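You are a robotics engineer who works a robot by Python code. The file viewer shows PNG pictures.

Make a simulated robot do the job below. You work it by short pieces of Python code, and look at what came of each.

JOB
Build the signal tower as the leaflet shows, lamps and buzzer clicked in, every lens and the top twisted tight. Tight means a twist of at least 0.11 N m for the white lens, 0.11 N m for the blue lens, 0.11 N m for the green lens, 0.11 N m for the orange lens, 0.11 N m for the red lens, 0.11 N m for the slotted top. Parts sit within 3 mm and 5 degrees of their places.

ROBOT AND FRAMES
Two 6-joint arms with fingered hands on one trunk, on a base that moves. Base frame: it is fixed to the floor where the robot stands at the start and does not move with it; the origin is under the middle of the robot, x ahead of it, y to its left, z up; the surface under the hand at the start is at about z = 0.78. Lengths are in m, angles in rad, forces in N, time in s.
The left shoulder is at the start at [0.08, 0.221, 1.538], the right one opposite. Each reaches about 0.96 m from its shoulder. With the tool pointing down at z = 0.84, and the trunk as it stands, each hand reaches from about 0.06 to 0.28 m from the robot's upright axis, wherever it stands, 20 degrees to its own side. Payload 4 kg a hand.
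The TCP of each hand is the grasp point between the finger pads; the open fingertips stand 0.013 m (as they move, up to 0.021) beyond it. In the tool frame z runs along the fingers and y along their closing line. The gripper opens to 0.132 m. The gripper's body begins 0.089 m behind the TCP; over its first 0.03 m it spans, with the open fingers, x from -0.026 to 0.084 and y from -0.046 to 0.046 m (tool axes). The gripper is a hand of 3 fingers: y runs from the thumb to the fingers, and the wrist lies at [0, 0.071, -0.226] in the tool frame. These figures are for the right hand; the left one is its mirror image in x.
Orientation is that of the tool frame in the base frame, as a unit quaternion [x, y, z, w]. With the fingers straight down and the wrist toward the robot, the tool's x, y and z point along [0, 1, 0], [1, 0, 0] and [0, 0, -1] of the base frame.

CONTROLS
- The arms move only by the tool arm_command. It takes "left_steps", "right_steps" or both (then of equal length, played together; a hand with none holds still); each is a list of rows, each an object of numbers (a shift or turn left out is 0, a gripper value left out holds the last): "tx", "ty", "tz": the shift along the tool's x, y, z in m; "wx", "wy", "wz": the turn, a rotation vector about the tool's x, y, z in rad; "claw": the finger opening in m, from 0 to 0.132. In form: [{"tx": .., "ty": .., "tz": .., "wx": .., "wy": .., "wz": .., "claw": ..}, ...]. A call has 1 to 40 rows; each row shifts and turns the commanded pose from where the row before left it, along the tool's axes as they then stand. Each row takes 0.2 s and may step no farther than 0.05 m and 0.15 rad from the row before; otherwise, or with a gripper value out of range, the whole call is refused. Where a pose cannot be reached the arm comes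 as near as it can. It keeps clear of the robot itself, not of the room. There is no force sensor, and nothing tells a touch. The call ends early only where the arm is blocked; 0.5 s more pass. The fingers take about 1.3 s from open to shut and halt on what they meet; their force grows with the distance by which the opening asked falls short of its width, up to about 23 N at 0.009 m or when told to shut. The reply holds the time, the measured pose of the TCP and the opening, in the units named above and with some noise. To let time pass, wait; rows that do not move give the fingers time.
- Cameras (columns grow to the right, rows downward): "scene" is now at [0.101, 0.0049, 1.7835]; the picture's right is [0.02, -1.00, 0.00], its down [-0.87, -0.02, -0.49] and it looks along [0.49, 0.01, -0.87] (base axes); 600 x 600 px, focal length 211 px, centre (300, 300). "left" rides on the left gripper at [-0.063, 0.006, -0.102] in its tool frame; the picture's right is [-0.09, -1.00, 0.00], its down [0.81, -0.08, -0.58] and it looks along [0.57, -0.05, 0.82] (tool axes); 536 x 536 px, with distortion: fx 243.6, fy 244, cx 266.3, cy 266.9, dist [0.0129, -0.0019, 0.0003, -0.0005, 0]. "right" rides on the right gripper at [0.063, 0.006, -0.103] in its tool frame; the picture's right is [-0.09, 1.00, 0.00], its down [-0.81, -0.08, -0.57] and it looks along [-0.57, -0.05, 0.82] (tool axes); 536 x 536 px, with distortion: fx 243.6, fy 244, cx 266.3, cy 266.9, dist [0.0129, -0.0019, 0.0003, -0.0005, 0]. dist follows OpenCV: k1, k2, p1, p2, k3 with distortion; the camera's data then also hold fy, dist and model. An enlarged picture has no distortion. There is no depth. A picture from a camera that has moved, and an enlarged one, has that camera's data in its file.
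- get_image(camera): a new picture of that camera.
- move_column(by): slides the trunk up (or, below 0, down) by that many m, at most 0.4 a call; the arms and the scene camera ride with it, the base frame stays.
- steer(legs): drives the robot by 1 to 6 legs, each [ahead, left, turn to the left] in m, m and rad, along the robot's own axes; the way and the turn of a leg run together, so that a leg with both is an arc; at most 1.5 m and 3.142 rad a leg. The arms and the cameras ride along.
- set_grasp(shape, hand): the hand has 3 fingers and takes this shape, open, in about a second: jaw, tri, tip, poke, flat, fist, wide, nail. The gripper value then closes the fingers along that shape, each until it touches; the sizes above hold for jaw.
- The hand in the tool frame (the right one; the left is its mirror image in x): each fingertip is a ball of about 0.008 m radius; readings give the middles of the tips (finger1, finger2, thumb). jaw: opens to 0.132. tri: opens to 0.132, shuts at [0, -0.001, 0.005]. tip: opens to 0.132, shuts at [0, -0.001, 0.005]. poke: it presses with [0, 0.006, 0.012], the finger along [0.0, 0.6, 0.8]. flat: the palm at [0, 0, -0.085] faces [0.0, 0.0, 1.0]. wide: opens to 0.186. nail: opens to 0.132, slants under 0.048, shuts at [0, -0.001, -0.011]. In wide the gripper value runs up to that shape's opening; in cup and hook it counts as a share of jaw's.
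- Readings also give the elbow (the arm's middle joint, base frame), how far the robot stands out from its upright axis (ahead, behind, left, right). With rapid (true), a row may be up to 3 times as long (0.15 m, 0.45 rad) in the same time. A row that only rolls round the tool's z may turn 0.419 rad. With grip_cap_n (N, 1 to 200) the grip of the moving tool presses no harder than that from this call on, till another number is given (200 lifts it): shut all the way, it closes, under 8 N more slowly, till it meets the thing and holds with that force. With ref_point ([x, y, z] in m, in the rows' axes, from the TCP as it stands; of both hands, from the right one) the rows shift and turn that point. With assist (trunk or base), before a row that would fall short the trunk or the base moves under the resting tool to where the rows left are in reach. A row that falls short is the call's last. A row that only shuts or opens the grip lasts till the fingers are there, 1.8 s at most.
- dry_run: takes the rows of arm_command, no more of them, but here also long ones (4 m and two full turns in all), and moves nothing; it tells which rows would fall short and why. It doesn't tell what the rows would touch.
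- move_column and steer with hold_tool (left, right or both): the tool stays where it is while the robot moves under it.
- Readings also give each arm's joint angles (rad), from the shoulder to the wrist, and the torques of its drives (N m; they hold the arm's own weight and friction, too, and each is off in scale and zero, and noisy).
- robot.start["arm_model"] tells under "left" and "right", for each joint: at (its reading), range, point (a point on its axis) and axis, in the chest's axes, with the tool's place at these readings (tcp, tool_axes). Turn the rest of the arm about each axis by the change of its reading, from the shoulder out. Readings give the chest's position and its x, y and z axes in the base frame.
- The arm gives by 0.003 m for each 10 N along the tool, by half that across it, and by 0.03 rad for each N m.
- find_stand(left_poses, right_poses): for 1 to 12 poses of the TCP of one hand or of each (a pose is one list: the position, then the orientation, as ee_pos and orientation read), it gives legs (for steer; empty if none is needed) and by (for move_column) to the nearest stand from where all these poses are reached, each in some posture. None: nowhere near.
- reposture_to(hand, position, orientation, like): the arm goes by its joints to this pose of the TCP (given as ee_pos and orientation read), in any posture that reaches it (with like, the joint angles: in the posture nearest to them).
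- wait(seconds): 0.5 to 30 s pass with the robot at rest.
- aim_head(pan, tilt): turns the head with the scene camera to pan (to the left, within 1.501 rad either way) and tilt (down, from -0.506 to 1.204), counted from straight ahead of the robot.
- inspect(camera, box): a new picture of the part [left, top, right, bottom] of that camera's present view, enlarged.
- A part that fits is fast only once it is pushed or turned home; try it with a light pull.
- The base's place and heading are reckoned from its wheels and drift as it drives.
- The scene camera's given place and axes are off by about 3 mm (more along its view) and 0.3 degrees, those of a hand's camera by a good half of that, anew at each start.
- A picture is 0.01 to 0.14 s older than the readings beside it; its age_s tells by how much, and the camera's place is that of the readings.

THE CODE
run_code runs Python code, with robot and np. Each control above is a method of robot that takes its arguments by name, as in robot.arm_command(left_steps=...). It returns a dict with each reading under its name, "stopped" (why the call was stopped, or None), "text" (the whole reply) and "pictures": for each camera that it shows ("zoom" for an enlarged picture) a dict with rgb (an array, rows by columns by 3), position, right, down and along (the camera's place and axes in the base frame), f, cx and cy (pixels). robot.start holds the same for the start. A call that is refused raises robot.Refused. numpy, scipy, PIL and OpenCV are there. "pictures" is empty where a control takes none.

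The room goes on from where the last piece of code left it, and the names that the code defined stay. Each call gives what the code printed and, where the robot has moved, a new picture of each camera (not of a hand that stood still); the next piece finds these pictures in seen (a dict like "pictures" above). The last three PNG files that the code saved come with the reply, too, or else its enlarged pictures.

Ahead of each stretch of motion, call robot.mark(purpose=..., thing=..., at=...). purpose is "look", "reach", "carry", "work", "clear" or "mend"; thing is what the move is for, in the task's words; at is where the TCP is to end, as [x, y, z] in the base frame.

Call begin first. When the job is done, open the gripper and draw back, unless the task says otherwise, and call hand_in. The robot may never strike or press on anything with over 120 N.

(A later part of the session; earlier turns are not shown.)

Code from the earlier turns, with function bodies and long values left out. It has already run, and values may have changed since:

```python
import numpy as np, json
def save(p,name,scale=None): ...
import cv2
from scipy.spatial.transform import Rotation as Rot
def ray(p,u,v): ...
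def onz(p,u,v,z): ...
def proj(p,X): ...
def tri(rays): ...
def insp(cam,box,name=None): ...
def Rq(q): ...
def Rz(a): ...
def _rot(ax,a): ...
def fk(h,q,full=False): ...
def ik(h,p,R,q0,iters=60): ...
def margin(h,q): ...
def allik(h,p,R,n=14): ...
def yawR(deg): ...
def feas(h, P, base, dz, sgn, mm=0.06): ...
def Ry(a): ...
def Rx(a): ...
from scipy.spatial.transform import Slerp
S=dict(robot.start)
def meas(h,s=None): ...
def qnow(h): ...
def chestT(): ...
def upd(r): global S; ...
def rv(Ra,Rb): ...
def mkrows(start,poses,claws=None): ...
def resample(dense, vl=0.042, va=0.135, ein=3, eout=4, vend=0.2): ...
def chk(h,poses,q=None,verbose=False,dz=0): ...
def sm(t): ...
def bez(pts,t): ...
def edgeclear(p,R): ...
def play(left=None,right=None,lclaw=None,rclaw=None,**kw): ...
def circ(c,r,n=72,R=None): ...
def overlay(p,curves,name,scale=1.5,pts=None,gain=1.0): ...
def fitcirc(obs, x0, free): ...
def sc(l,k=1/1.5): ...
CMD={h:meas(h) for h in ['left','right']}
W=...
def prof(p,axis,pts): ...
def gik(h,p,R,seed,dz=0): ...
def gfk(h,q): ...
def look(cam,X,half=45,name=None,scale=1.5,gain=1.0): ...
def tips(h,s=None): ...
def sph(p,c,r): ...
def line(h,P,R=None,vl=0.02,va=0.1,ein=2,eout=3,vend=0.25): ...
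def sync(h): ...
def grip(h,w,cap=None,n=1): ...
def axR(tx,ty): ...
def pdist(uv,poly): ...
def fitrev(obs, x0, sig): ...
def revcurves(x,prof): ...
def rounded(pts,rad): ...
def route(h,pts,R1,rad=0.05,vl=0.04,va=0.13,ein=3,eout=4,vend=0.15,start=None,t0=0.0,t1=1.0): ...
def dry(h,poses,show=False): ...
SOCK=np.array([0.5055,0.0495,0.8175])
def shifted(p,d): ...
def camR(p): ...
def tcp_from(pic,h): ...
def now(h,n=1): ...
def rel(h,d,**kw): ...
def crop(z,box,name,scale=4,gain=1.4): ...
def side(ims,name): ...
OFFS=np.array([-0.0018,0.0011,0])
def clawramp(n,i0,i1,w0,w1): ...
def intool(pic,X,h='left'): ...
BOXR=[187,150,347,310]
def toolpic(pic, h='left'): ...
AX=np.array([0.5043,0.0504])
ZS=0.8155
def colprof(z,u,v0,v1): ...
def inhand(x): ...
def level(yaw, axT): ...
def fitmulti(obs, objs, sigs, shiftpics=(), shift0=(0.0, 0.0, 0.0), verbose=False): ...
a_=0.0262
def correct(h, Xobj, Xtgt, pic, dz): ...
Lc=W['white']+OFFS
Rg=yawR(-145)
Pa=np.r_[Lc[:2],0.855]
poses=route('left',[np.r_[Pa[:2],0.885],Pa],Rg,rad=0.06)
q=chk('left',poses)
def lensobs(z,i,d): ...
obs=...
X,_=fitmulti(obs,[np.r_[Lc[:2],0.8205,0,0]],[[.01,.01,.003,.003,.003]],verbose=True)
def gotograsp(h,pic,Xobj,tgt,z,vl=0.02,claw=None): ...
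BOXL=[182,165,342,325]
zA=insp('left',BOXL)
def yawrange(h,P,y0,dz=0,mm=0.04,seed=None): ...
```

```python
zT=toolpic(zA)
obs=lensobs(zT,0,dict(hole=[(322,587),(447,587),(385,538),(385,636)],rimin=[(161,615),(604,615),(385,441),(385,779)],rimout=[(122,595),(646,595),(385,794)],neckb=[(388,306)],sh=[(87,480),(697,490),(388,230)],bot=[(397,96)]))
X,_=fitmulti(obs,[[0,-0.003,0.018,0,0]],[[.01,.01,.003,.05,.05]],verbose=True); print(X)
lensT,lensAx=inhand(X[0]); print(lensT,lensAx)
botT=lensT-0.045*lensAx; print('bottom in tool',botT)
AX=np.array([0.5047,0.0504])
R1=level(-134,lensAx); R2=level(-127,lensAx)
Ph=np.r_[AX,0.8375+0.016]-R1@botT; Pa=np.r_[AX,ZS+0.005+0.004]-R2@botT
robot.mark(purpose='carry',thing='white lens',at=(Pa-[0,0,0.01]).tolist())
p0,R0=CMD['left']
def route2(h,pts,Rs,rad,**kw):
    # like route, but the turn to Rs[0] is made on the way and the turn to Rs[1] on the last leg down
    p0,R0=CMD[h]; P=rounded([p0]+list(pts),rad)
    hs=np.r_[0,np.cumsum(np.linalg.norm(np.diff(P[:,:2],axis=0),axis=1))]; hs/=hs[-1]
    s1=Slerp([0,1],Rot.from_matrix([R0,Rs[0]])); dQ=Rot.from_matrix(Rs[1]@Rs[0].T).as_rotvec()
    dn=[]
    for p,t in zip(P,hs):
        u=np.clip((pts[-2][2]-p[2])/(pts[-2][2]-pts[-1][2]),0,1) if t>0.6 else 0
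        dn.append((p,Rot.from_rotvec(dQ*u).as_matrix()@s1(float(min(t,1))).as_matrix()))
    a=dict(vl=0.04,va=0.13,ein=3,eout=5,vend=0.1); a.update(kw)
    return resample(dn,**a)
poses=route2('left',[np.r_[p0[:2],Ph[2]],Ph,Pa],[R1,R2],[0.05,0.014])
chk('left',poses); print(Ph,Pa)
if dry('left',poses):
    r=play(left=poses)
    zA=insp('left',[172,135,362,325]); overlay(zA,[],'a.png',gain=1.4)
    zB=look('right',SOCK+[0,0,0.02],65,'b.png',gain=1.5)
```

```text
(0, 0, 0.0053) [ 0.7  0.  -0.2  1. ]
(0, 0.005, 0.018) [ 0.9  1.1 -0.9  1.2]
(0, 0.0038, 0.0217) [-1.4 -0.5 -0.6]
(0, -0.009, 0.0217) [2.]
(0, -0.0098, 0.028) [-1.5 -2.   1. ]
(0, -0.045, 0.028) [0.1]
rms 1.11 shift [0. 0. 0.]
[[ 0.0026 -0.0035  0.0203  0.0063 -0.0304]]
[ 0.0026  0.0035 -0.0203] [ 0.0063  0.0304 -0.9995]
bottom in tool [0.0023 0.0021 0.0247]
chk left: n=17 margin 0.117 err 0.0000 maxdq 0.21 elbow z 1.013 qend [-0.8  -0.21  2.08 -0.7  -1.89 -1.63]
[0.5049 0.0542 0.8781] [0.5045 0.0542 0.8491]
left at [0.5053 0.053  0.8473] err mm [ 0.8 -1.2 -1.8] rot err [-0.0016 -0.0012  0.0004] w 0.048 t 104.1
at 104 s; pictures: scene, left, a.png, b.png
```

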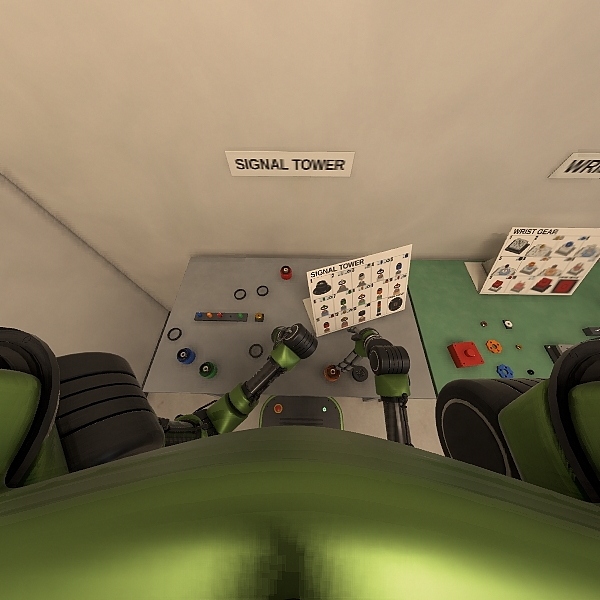

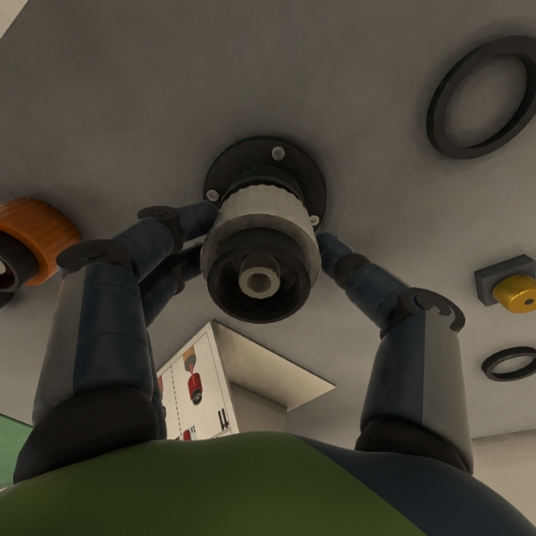

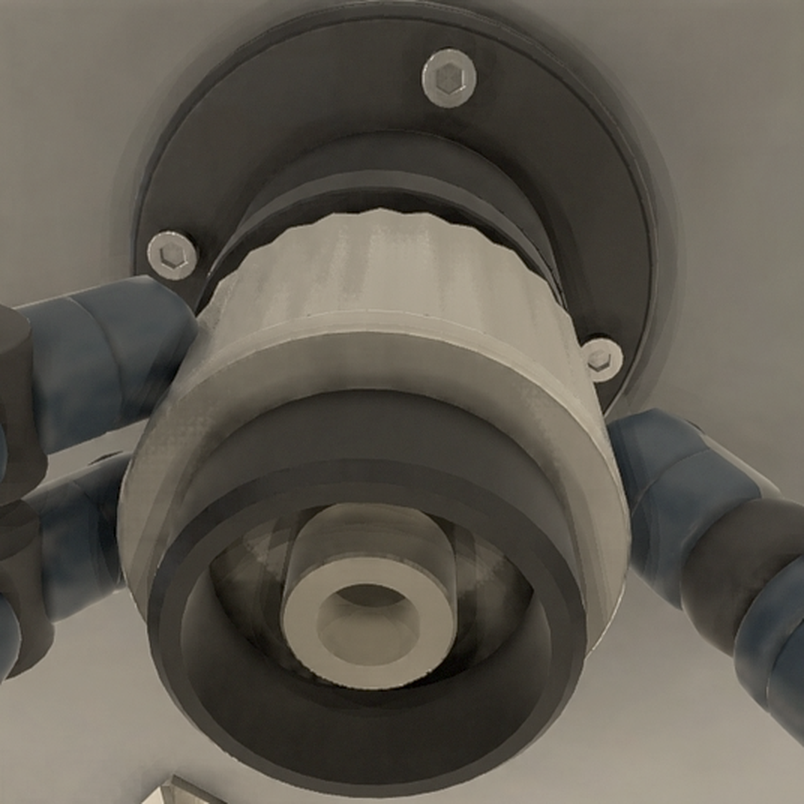

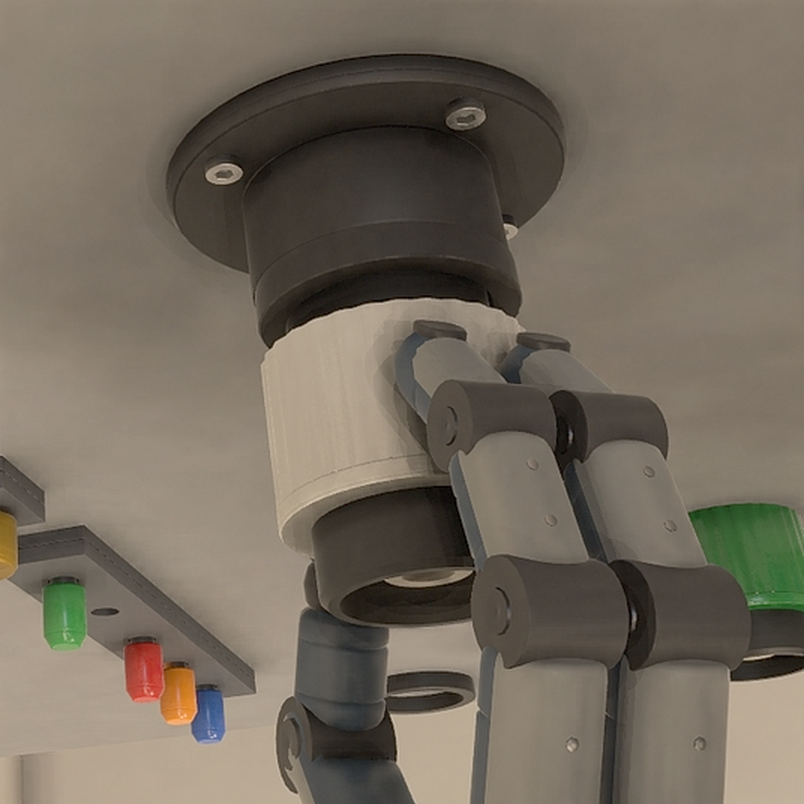

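```python
obs=[(zA,0,-0.0305,(-a_,a_),sc([(449,78)])),(zA,0,-0.0305,(-a_,-a_),sc([(171,255)])),(zA,0,-0.0305,(a_,a_),sc([(599,359)])),(zA,0,-0.033,0.028,sc([(390,130)])),
(zB,0,-0.0305,(a_,-a_),sc([(223,173)])),(zB,0,-0.0305,(-a_,-a_),sc([(465,118)])),(zB,0,-0.033,0.028,sc([(380,126)])),(zB,0,-0.0014,0.028,sc([(257,328),(522,297)]))]
obs+=lensobs(zA,1,dict(hole=[(316,625),(420,625),(368,584),(368,666)],rimin=[(181,648),(552,648),(368,502),(368,783)],rimout=[(148,630),(587,630),(368,459),(368,797)],neckb=[(370,389)],sh=[(117,530),(632,540),(372,326)],bot=[(382,209)]))
obs+=lensobs(zB,1,dict(bot=[(261,366),(415,297)],sh=[(279,534),(390,472)],rimin=[(341,602),(420,568)],rimout=[(317,596),(410,627)]))
X,sh=fitmulti(obs,[np.r_[AX,ZS,0,0],np.r_[AX,ZS+0.054,0,0]],[[.01,.01,.01,.003,.003],[.01,.01,.01,.1,.1]],[zB],verbose=True)
bot=X[1][:3]-0.045*axR(*X[1][3:])[:,2]
print(X,'bottom - socket',(bot-X[0][:3])*1000)
LP=[(.005,.018),(-.0098,.028),(-.045,.028)]
overlay(shifted(zB,sh),revcurves(X[1],LP)+revcurves(X[0],[(.0038,.0217),(-.009,.028),(-.001,.028)]),'b.png',gain=1.6)
```

```text
(0, -0.0305, (-0.0262, 0.0262)) [-0.8 -1.6]
(0, -0.0305, (-0.0262, -0.0262)) [-0.3  1.6]
(0, -0.0305, (0.0262, 0.0262)) [2.1 0.5]
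(0, -0.033, 0.028) [-0.3]
(0, -0.0305, (0.0262, -0.0262)) [-0.3  0.6]
(0, -0.0305, (-0.0262, -0.0262)) [ 0.8 -1.5]
(0, -0.033, 0.028) [-0.4]
(0, -0.0014, 0.028) [-0.3  1. ]
(1, 0, 0.0053) [ 0.1  0.1 -0.7  1.7]
(1, 0.005, 0.018) [0.3 1.7 0.3 0.3]
(1, 0.0038, 0.0217) [-1.3  0.  -0.1 -0. ]
(1, -0.009, 0.0217) [1.5]
(1, -0.0098, 0.028) [ 0.9 -1.4  0.4]
(1, -0.045, 0.028) [0.2]
(1, -0.045, 0.028) [0.3 1.8]
(1, -0.0098, 0.028) [-0.1  1.5]
(1, 0.005, 0.018) [-1.5 -0.1]
(1, 0.0038, 0.0217) [1.3 2.2]
rms 1.05 shift [-0.0019 -0.0032 -0.0037]
[[ 0.5046  0.0485  0.8154  0.0009  0.0002]
 [ 0.505   0.0492  0.8684 -0.0023 -0.0171]] bottom - socket [0.5115 1.4395 8.0238]
at 104 s; pictures: b.png
```

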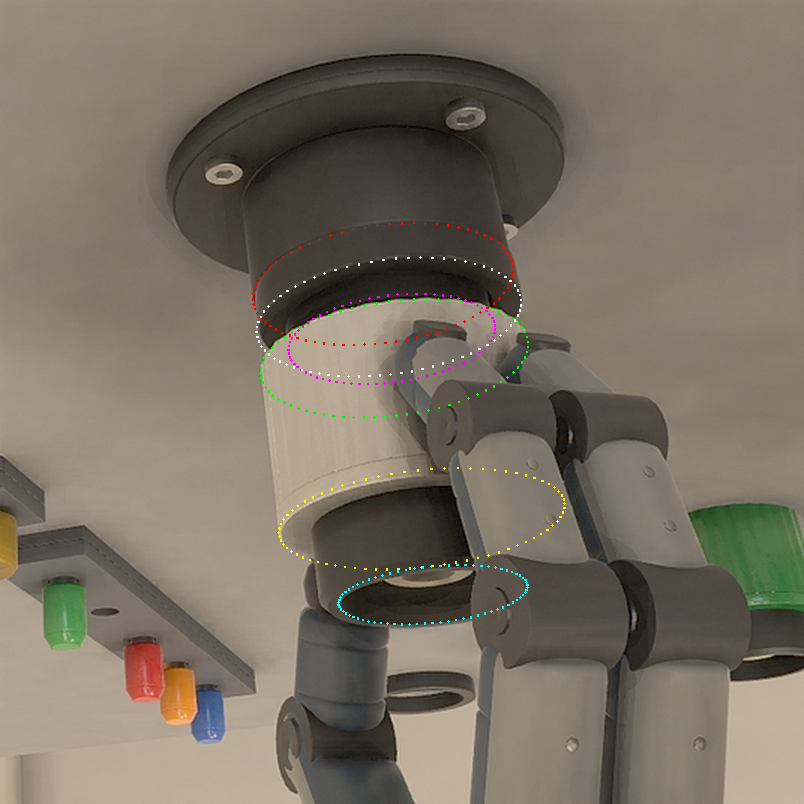

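```python
P1,R1=correct('left',X[1],X[0],zA,-0.001); print(P1-CMD['left'][0])
poses=[(0.5*(CMD['left'][0]+P1),R1),(P1,R1)]+[(P1-[0,0,d],R1) for d in (0.0005,0.0015,0.003,0.005,0.007,0.008,0.0085)]
r=play(left=poses)
print(S['left_fingertips'],S['left_joint torques'])
BOXT=[172,135,362,325]
zA=insp('left',BOXT); overlay(zA,[],'a.png',gain=1.4)
zB=look('right',SOCK+[0,0,0.02],65,'b.png',gain=1.5)
```

```text
[-0.0005 -0.001  -0.0011]
left at [0.5044 0.0523 0.8415] err mm [ 0.4 -0.9  1.9] rot err [-0.0004 -0.0066  0.0006] w 0.0481 t 106.0
[[-0.0119, 0.0312, 0.0046], [0.0121, 0.0328, 0.0053], [-0.0001, -0.0306, 0.0024]] [0.32, 3.53, 1.26, 6.47, -0.12, 0.68, 0.27]
at 106 s; pictures: scene, left, a.png, b.png
```

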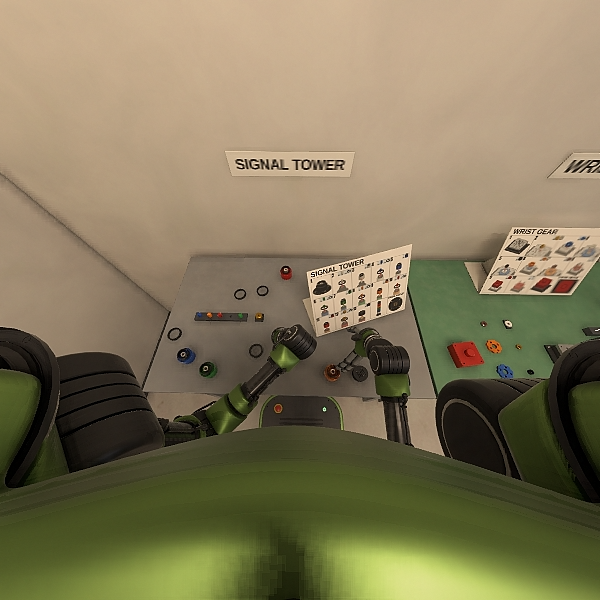

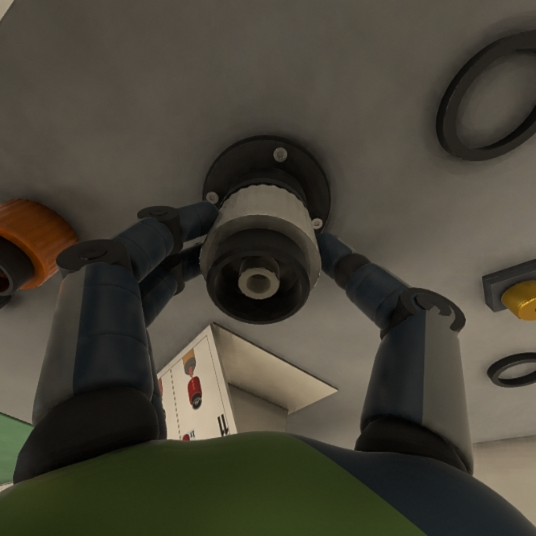

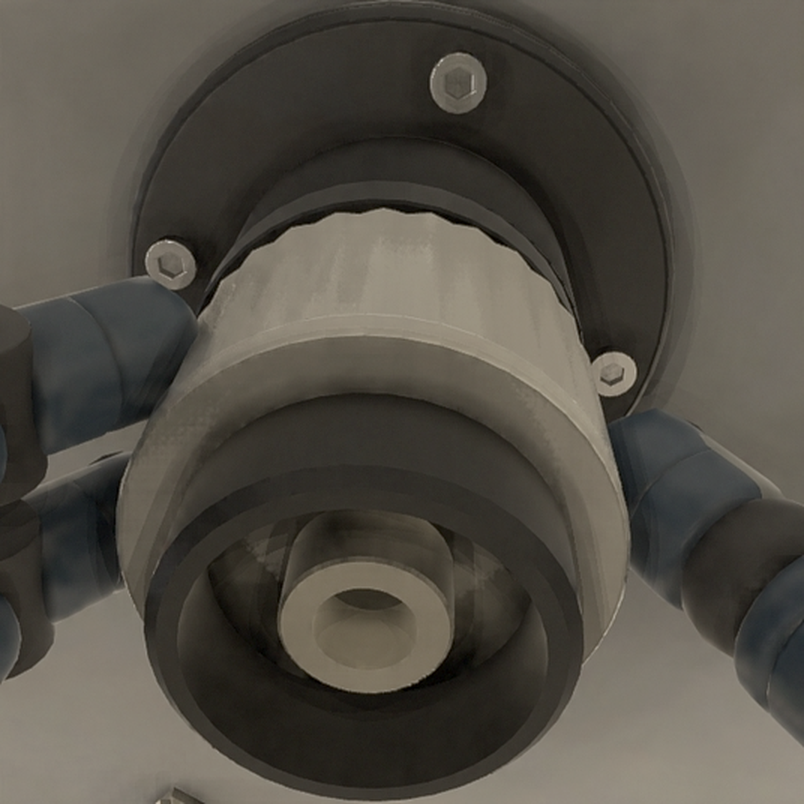

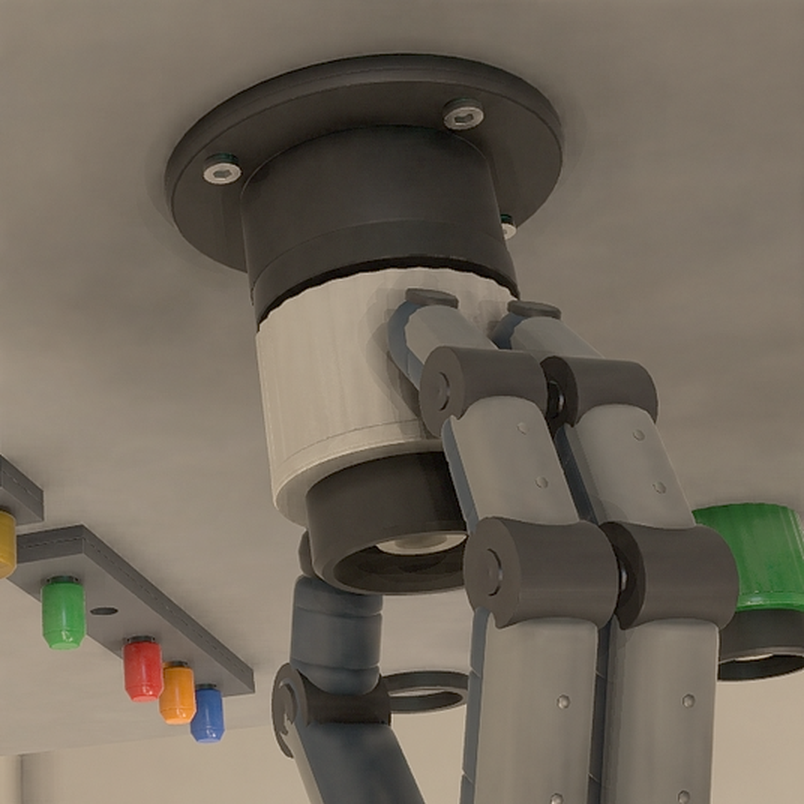

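```python
def twist(h,axis_xy,deg,dz=0.0,step=6.0,ein=2,eout=2,vend=0.4):
    p0,R0=CMD[h]; c=np.r_[axis_xy,0]
    dn=[(c+Rz(np.radians(deg*t))@(p0-c)+[0,0,dz*t],Rz(np.radians(deg*t))@R0) for t in np.linspace(0,1,41)]
    return resample(dn,0.04,np.radians(step),ein,eout,vend)
def yawof(R): return np.degrees(np.arctan2(R[1,1],R[0,1]))
gripT=intool(zA,X[1][:3]*[1,1,0]+[0,0,0]) # placeholder
lensT=np.array([0.0028,0.0036,-0.0203])
axC=(CMD['left'][0]+CMD['left'][1]@lensT)[:2]; print('axis in cmd frame',axC)
robot.mark(purpose='work',thing='white lens',at=CMD['left'][0].tolist())
poses=twist('left',axC,-35,dz=-0.0003)
chk('left',poses)
zA_0,zB_0=zA,zB
r=play(left=poses,grip_cap_n=12)
print(S['left_fingertips'],S['left_joint torques'])
zA=insp('left',BOXT); zB=look('right',SOCK+[0,0,0.02],65)
side([crop(z,(100,110,436,330),None,2,1.2) for z in (zA_0,zA)],'a.png')
side([crop(z,(130,120,400,400),None,3,1.6) for z in (zB_0,zB)],'b.png')
```

```text
axis in cmd frame [0.5044 0.0495]
chk left: n=8 margin 0.180 err 0.0000 maxdq 0.08 elbow z 1.015 qend [-0.75 -0.31  2.13 -0.55 -1.47 -2.11]
left at [0.5055 0.0517 0.8395] err mm [-0.7 -1.   0.2] rot err [ 0.0021 -0.0098  0.0042] w 0.0489 t 108.1
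[[-0.0119, 0.0312, 0.0046], [0.0121, 0.0328, 0.0053], [0.0005, -0.0318, 0.0037]] [0.36, 2.27, 1.72, 7.06, 0.53, 0.77, 0.41]
at 108 s; pictures: scene, left, a.png, b.png
```

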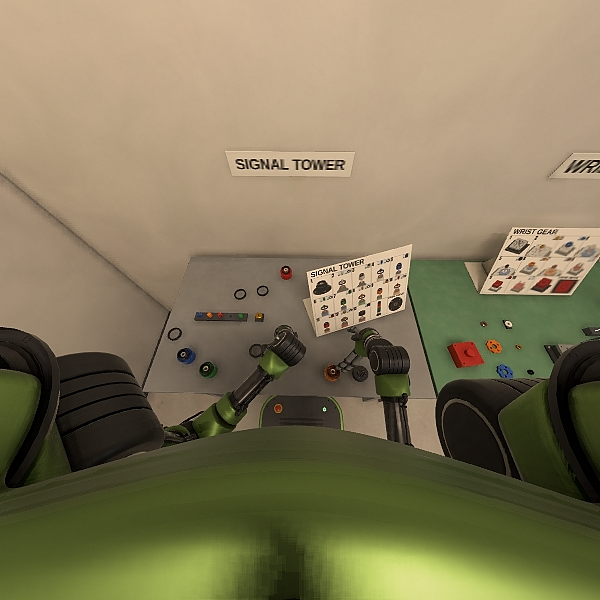

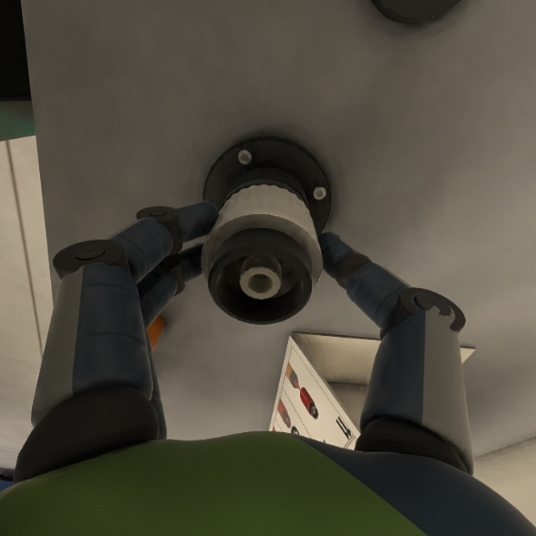

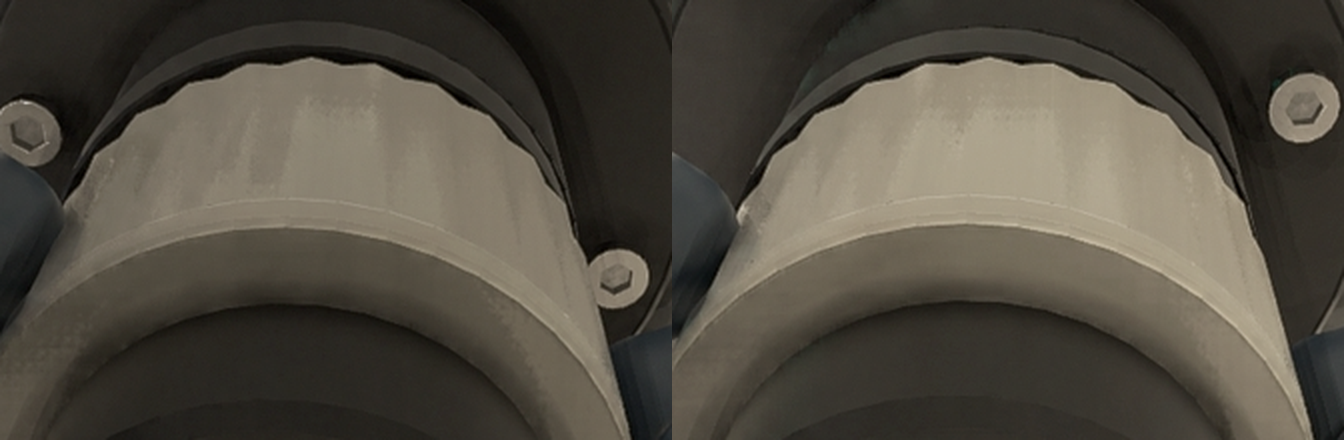

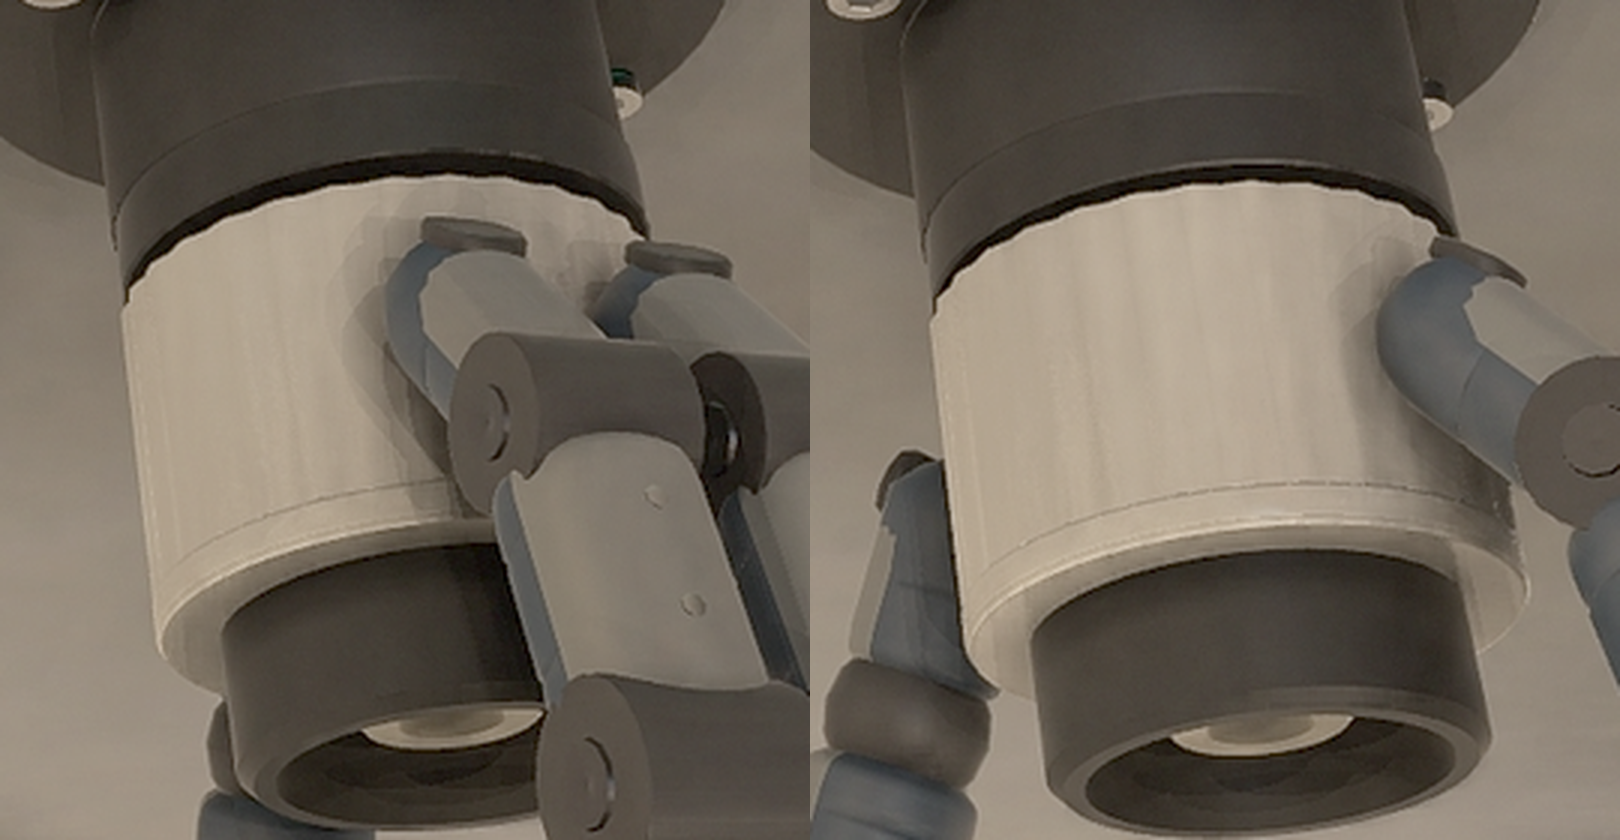

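```python
poses=twist('left',axC,-41,dz=-0.0007)
chk('left',poses)
zA_1,zB_1=zA,zB
if dry('left',poses):
    r=play(left=poses)
    print(S['left_fingertips'],S['left_joint torques'],yawof(CMD['left'][1]))
    zA=insp('left',BOXT); zB=look('right',SOCK+[0,0,0.02],65)
    side([crop(z,(100,110,436,330),None,2,1.2) for z in (zA_1,zA)],'a.png')
    side([crop(z,(130,120,400,400),None,3,1.6) for z in (zB_1,zB)],'b.png')
```

```text
chk left: n=9 margin 0.095 err 0.0000 maxdq 0.12 elbow z 1.021 qend [-0.62 -0.37  2.17 -0.13 -1.16 -2.91]
left at [0.5087 0.0517 0.8403] err mm [0.9 0.9 1.7] rot err [ 0.0005 -0.011   0.0045] w 0.0493 t 110.3
[[-0.0122, 0.0321, 0.0039], [0.0121, 0.0328, 0.0053], [0.0005, -0.0318, 0.0037]] [-0.14, 1.49, 1.06, 6.95, 0.85, 1.02, 0.59] 156.97616474867957
at 110 s; pictures: scene, left, a.png, b.png
```

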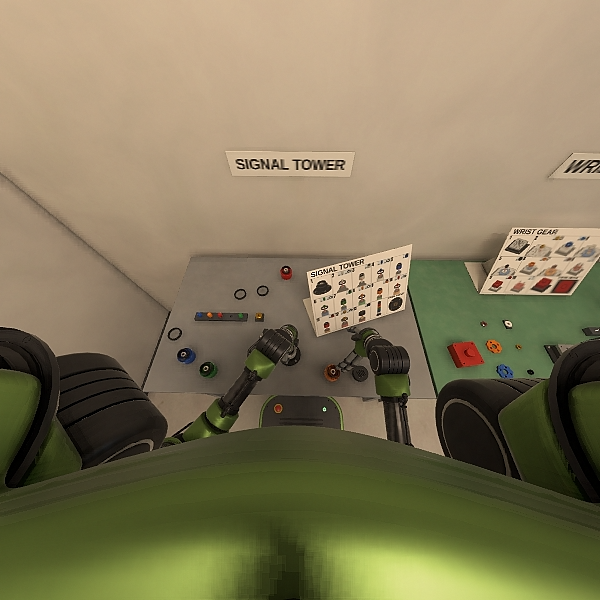

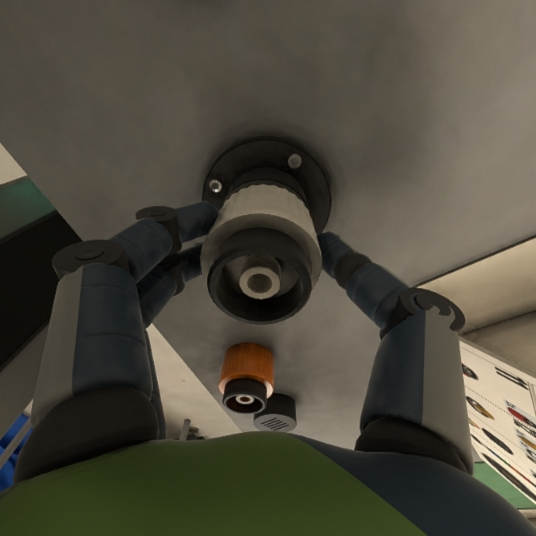

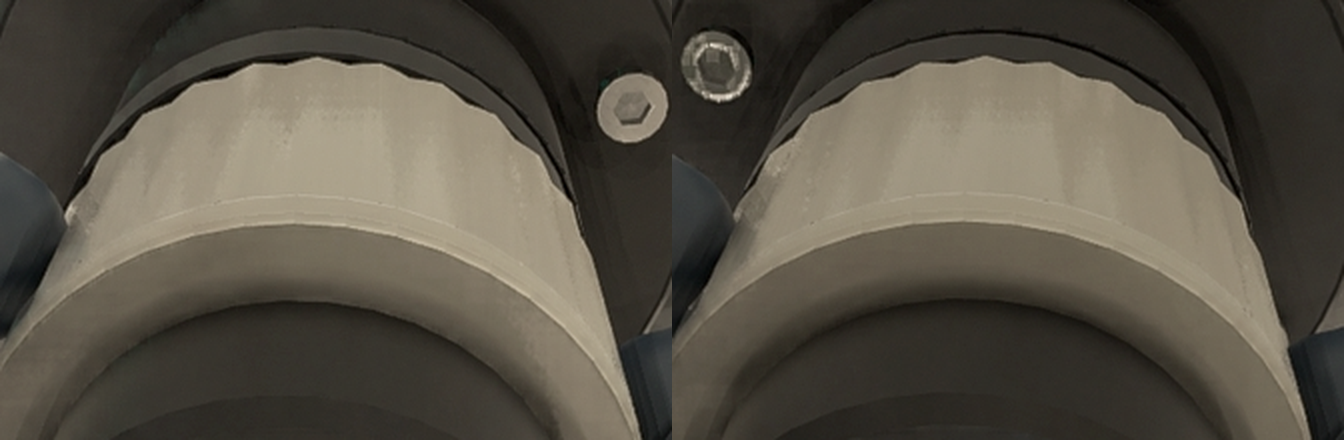

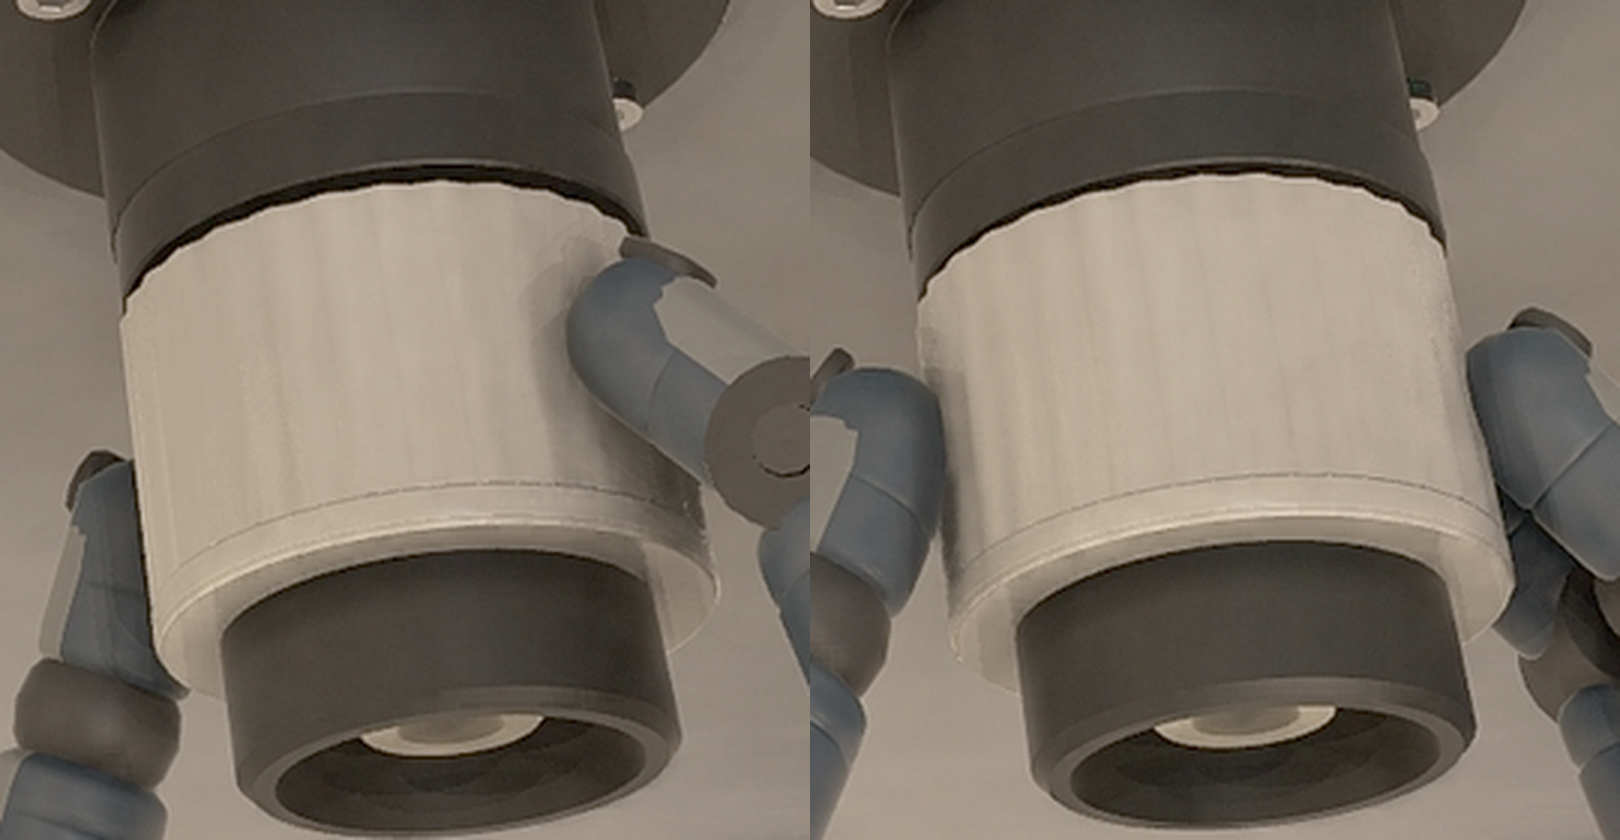

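```python
def bright_centroid(z,u,v,rad=26):
    # centre of a screw head near (u,v)
    g=np.asarray(z['rgb']).astype(float).mean(2); u0,v0=int(u),int(v)
    sub=g[max(v0-rad,0):v0+rad,max(u0-rad,0):u0+rad]; m=(sub>0.5*(np.percentile(sub,15)+np.percentile(sub,90))).astype(np.uint8)
    cs,_=cv2.findContours(m,cv2.RETR_EXTERNAL,cv2.CHAIN_APPROX_NONE); c=max(cs,key=cv2.contourArea); M=cv2.moments(cv2.convexHull(c))
    return M['m10']/M['m00']+max(u0-rad,0)+0.5,M['m01']/M['m00']+max(v0-rad,0)+0.5
res=[]
for z,cm in [(zA_0,-127),(zA_1,-162),(zA,-203)]:
    full=[]
    for sx,sy in [(-1,1),(-1,-1),(1,1)]:
        P=np.array([0.5046+sx*a_,0.0487+sy*a_,0.785]); u,v=proj(z,P)[0]
        tool=intool(z,P)
        if tool[0]<0.012 and 25<u<510 and 25<v<510:
            uu,vv=bright_centroid(z,u,v); Q=onz(z,uu,vv,0.785); full.append((Q-P)[:2]*1000)
    p,R=tcp_from(z,'left'); ctr=np.array([0.5046,0.0487])+np.mean(full,0)/1000
    print(cm,np.round(full,1),'centre',ctr,'tcp',p,'axis in tool',R.T@(np.r_[ctr,p[2]]-p))
```

```text
-127 [[ 0.9 -0.2]
 [ 0.5 -1.2]
 [-0.7 -2.1]] centre [0.5048 0.0476] tcp [0.5044 0.0528 0.8427] axis in tool [0.0034 0.004  0.0002]
-162 [[ 0.1 -0.2]
 [-0.2 -0.7]] centre [0.5046 0.0482] tcp [0.5054 0.0517 0.8412] axis in tool [0.003  0.0019 0.0001]
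-203 [[-0.2 -0.3]
 [-0.1 -0.7]] centre [0.5044 0.0482] tcp [0.5076 0.0499 0.8409] axis in tool [0.0028 0.0022 0.0001]
at 110 s; pictures: none, as the robot has not moved
```

```python
AXC=np.array([0.5038,0.0496])
def ringpose(h,yaw,z,ctr):
    R=yawR(yaw); return (np.r_[AXC,z]-R@np.array([ctr[0],ctr[1],0]),R)
def swingback(h,y0,y1,z,ctr,wopen=0.066,step=8.3,wclose=None):
    p0,R0=CMD[h]; pa,Ra=ringpose(h,y0,z,ctr); dQ=Rot.from_matrix(R0@Ra.T).as_rotvec(); dp=p0-pa
    dn=[]
    for t in np.linspace(0,1,61):
        p,R=ringpose(h,y0+(y1-y0)*t,z,ctr); u=1-sm(t*2)
        dn.append((np.r_[p[:2]+dp[:2]*u,z],Rot.from_rotvec(dQ*u).as_matrix()@R))
    first=(np.r_[p0[:2],z],R0)
    return [first,first]+resample(dn,0.04,np.radians(step),2,2,0.5)
ZL=0.8405
poses=swingback('left',-203,-125,ZL,(0.0015,0.0025))
chk('left',poses)
cl=[0.066]+[None]*(len(poses)-1)
r=play(left=poses,lclaw=cl)
zA_2=insp('left',BOXT); zB_2=look('right',SOCK+[0,0,0.02],65)
r=grip('left',0.0,cap=10)
zA_3=insp('left',BOXT); tq=S['left_joint torques']; print(tq)
poses=twist('left',AXC,-45,dz=-0.001)
r=play(left=poses)
print(S['left_fingertips'],S['left_joint torques'],yawof(CMD['left'][1]))
zA=insp('left',BOXT); zB=look('right',SOCK+[0,0,0.02],65)
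side([crop(z,(100,110,436,330),None,2,1.2) for z in (zA_3,zA)],'a.png')
side([crop(z,(130,120,400,400),None,3,1.6) for z in (zB_2,zB)],'b.png')
```

```text
chk left: n=13 margin 0.095 err 0.0000 maxdq 0.18 elbow z 1.014 qend [-0.82 -0.2   2.03 -0.72 -1.91 -1.58]
left at [0.5038 0.0504 0.8398] err mm [-0.2 -2.1 -0.7] rot err [-0.0019  0.0006  0.0015] w 0.0649 t 113.3
left grip w 0.0492 tips [[-0.0114, 0.0321, 0.0052], [0.0118, 0.033, 0.0056], [-0.0003, -0.0323, 0.0043]] at [0.504  0.0508 0.8397] err [-0.  -1.7 -0.8] t 114.7
[0.38, 4.4, 1.74, 8.53, -0.28, 0.35, 0.03]
left at [0.5066 0.0497 0.8389] err mm [ 0.6 -1.8 -0.6] rot err [ 0.      0.     -0.0004] w 0.0486 t 117.1
[[-0.0114, 0.0321, 0.0052], [0.0118, 0.033, 0.0056], [-0.0003, -0.0323, 0.0043]] [0.33, 4.28, 1.45, 9.33, 0.12, 1.08, 0.43] -170.00000000000003
at 117 s; pictures: scene, left, a.png, b.png
```

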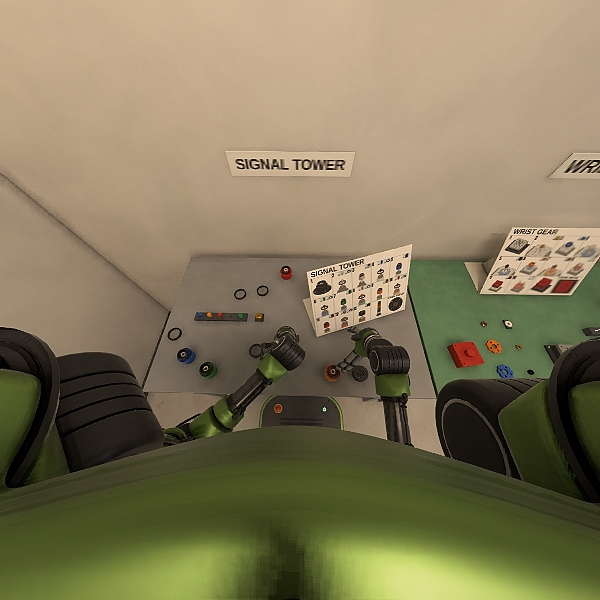

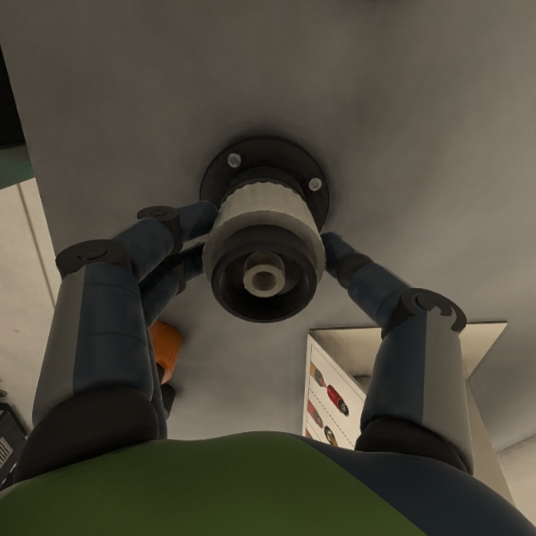

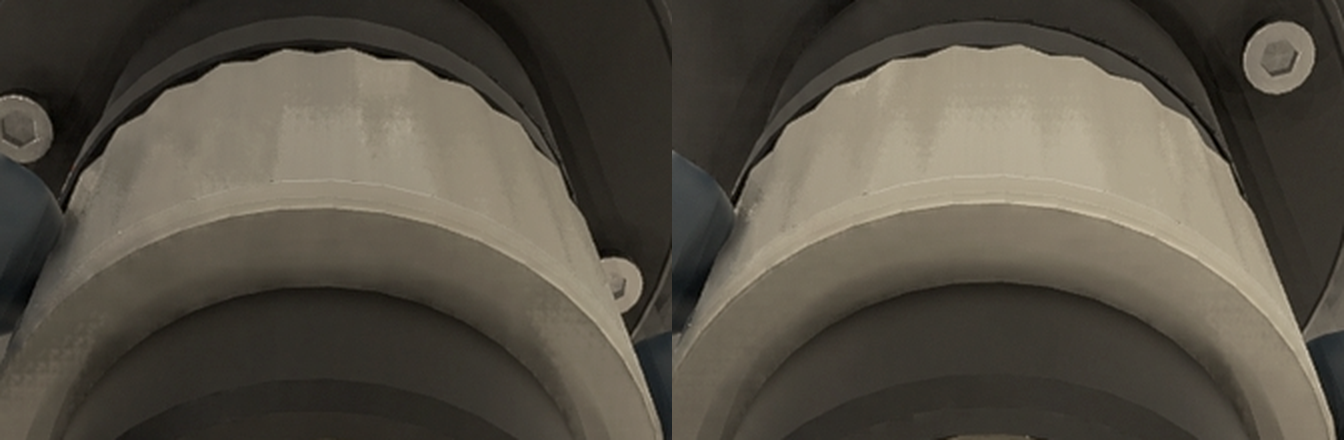

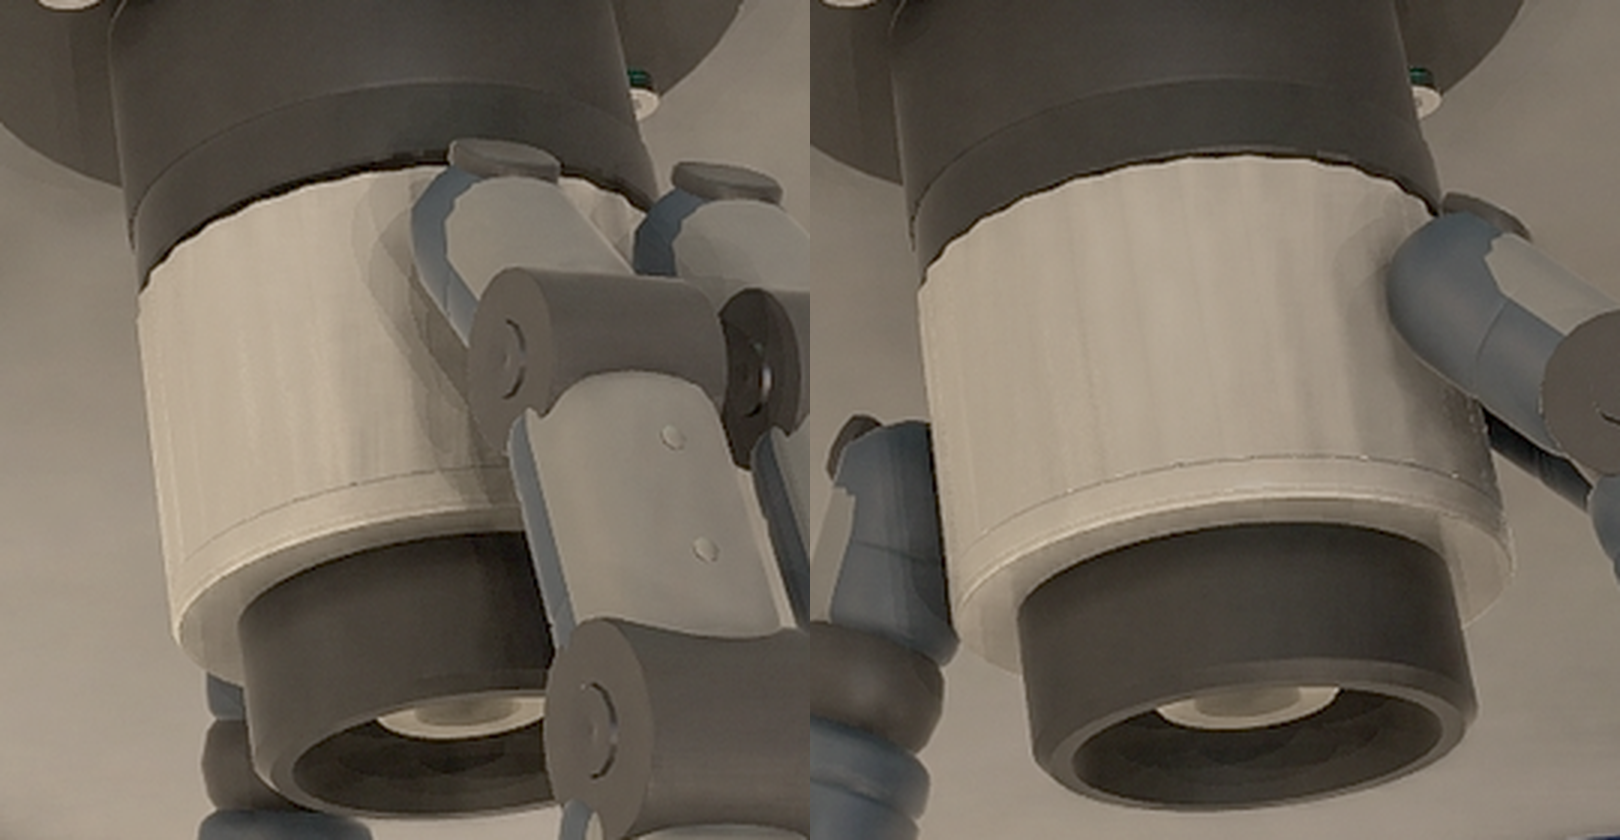

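```python
from scipy.ndimage import map_coordinates, gaussian_filter
def ribphase(z,h='left',ctr=(0.002,0.0025),zb=0.0245,N=None,dbg=False,sgn=1):
    # phase (deg, counter-clockwise from above, tool-fixed) of the ribs along the lens's lower edge
    zT=toolpic(z,h); g=gaussian_filter(np.asarray(z['rgb']).astype(float).sum(2),0.7)
    a0=180 if h=='left' else 0
    ang=np.radians(np.arange(a0-52,a0+52.1,0.5)); rr=np.arange(0.0245,0.0315,0.00005); out=[]
    for a in ang:
        P=np.stack([ctr[0]+rr*np.cos(a),-ctr[1]+rr*np.sin(a),-zb+0*rr],1); uv=proj(zT,P)
        s=map_coordinates(g,[uv[:,1]-0.5,uv[:,0]-0.5],order=1); d=-sgn*np.gradient(s); i=d.argmax(); w=np.clip(d[max(i-4,0):i+5],0,None)**2
        out.append((w*rr[max(i-4,0):max(i-4,0)+len(w)]).sum()/w.sum())
    out=np.array(out); A=np.stack([1+0*ang,np.cos(ang),np.sin(ang)],1); co=np.linalg.lstsq(A,out,rcond=None)[0]; rs=out-A@co
    ang2=ang+(co[1]*np.sin(ang)-co[2]*np.cos(ang))/0.028
    best=max(range(16,40),key=lambda n:abs((rs*np.exp(1j*n*ang2)).sum())) if N is None else N
    c=(rs*np.exp(1j*best*ang2)).mean()
    return best,round(float(np.degrees(np.angle(c))/best),2),round(float(abs(c)*2000),2)
for z in (zA_0,zA_1,zA_2,zA_3,zA): print(ribphase(z),ribphase(z,N=24))
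```

```text
(30, 5.01, 0.23) (24, -1.52, 0.03)
(30, 5.16, 0.23) (24, -1.4, 0.03)
(30, 0.18, 0.24) (24, -7.36, 0.02)
(30, -0.11, 0.24) (24, -7.48, 0.03)
(30, 0.04, 0.23) (24, 6.53, 0.02)
at 117 s; pictures: none, as the robot has not moved
```

```python
ph0=ribphase(zA,N=30)[1]; tot=121
for i in range(4):
    r=play(left=twist('left',AXC,-8,dz=-0.0001,step=4.5,ein=1,eout=1,vend=1))
    zA=insp('left',BOXT); ph=ribphase(zA,N=30)[1]; sl=(ph-ph0+2)%12-2; ph0=ph; tot+=8-sl
    print('yaw',round(yawof(CMD['left'][1])),'slip',round(sl,2),'lens total',round(tot,1),S['left_joint torques'])
    if sl>3: break
zB0=zB; zB=look('right',SOCK+[0,0,0.02],65)
side([crop(z,(130,120,400,400),None,3,1.6) for z in (zB0,zB)],'b.png')
```

```text
left at [0.5069 0.0496 0.8391] err mm [ 0.7 -1.6 -0.3] rot err [-0.0028 -0.0029 -0.001 ] w 0.0485 t 118.0
yaw -178 slip 0.01 lens total 129.0 [-0.08, 2.95, 1.21, 10.62, -0.04, 1.39, 0.32]
left at [0.5078 0.0508 0.8382] err mm [ 1.4 -0.  -1.1] rot err [ 0.0027 -0.003  -0.0028] w 0.0485 t 119.0
yaw 174 slip -0.03 lens total 137.0 [-0.01, 3.09, 1.19, 10.69, 0.03, 1.33, 0.34]
left at [0.508  0.0504 0.838 ] err mm [ 1.4 -0.1 -1.2] rot err [-0.0016 -0.0012 -0.0023] w 0.0482 t 120.1
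yaw 166 slip 0.02 lens total 145.0 [-0.66, 3.52, 1.76, 10.08, 0.34, 1.41, 0.53]
left at [0.5069 0.0491 0.8383] err mm [ 0.2 -1.  -0.8] rot err [-0.0022 -0.0039  0.0014] w 0.0485 t 121.1
yaw 158 slip 0.71 lens total 152.3 [-0.07, 3.73, 1.32, 11.16, 0.59, 1.74, 0.36]
at 121 s; pictures: scene, left, b.png
```

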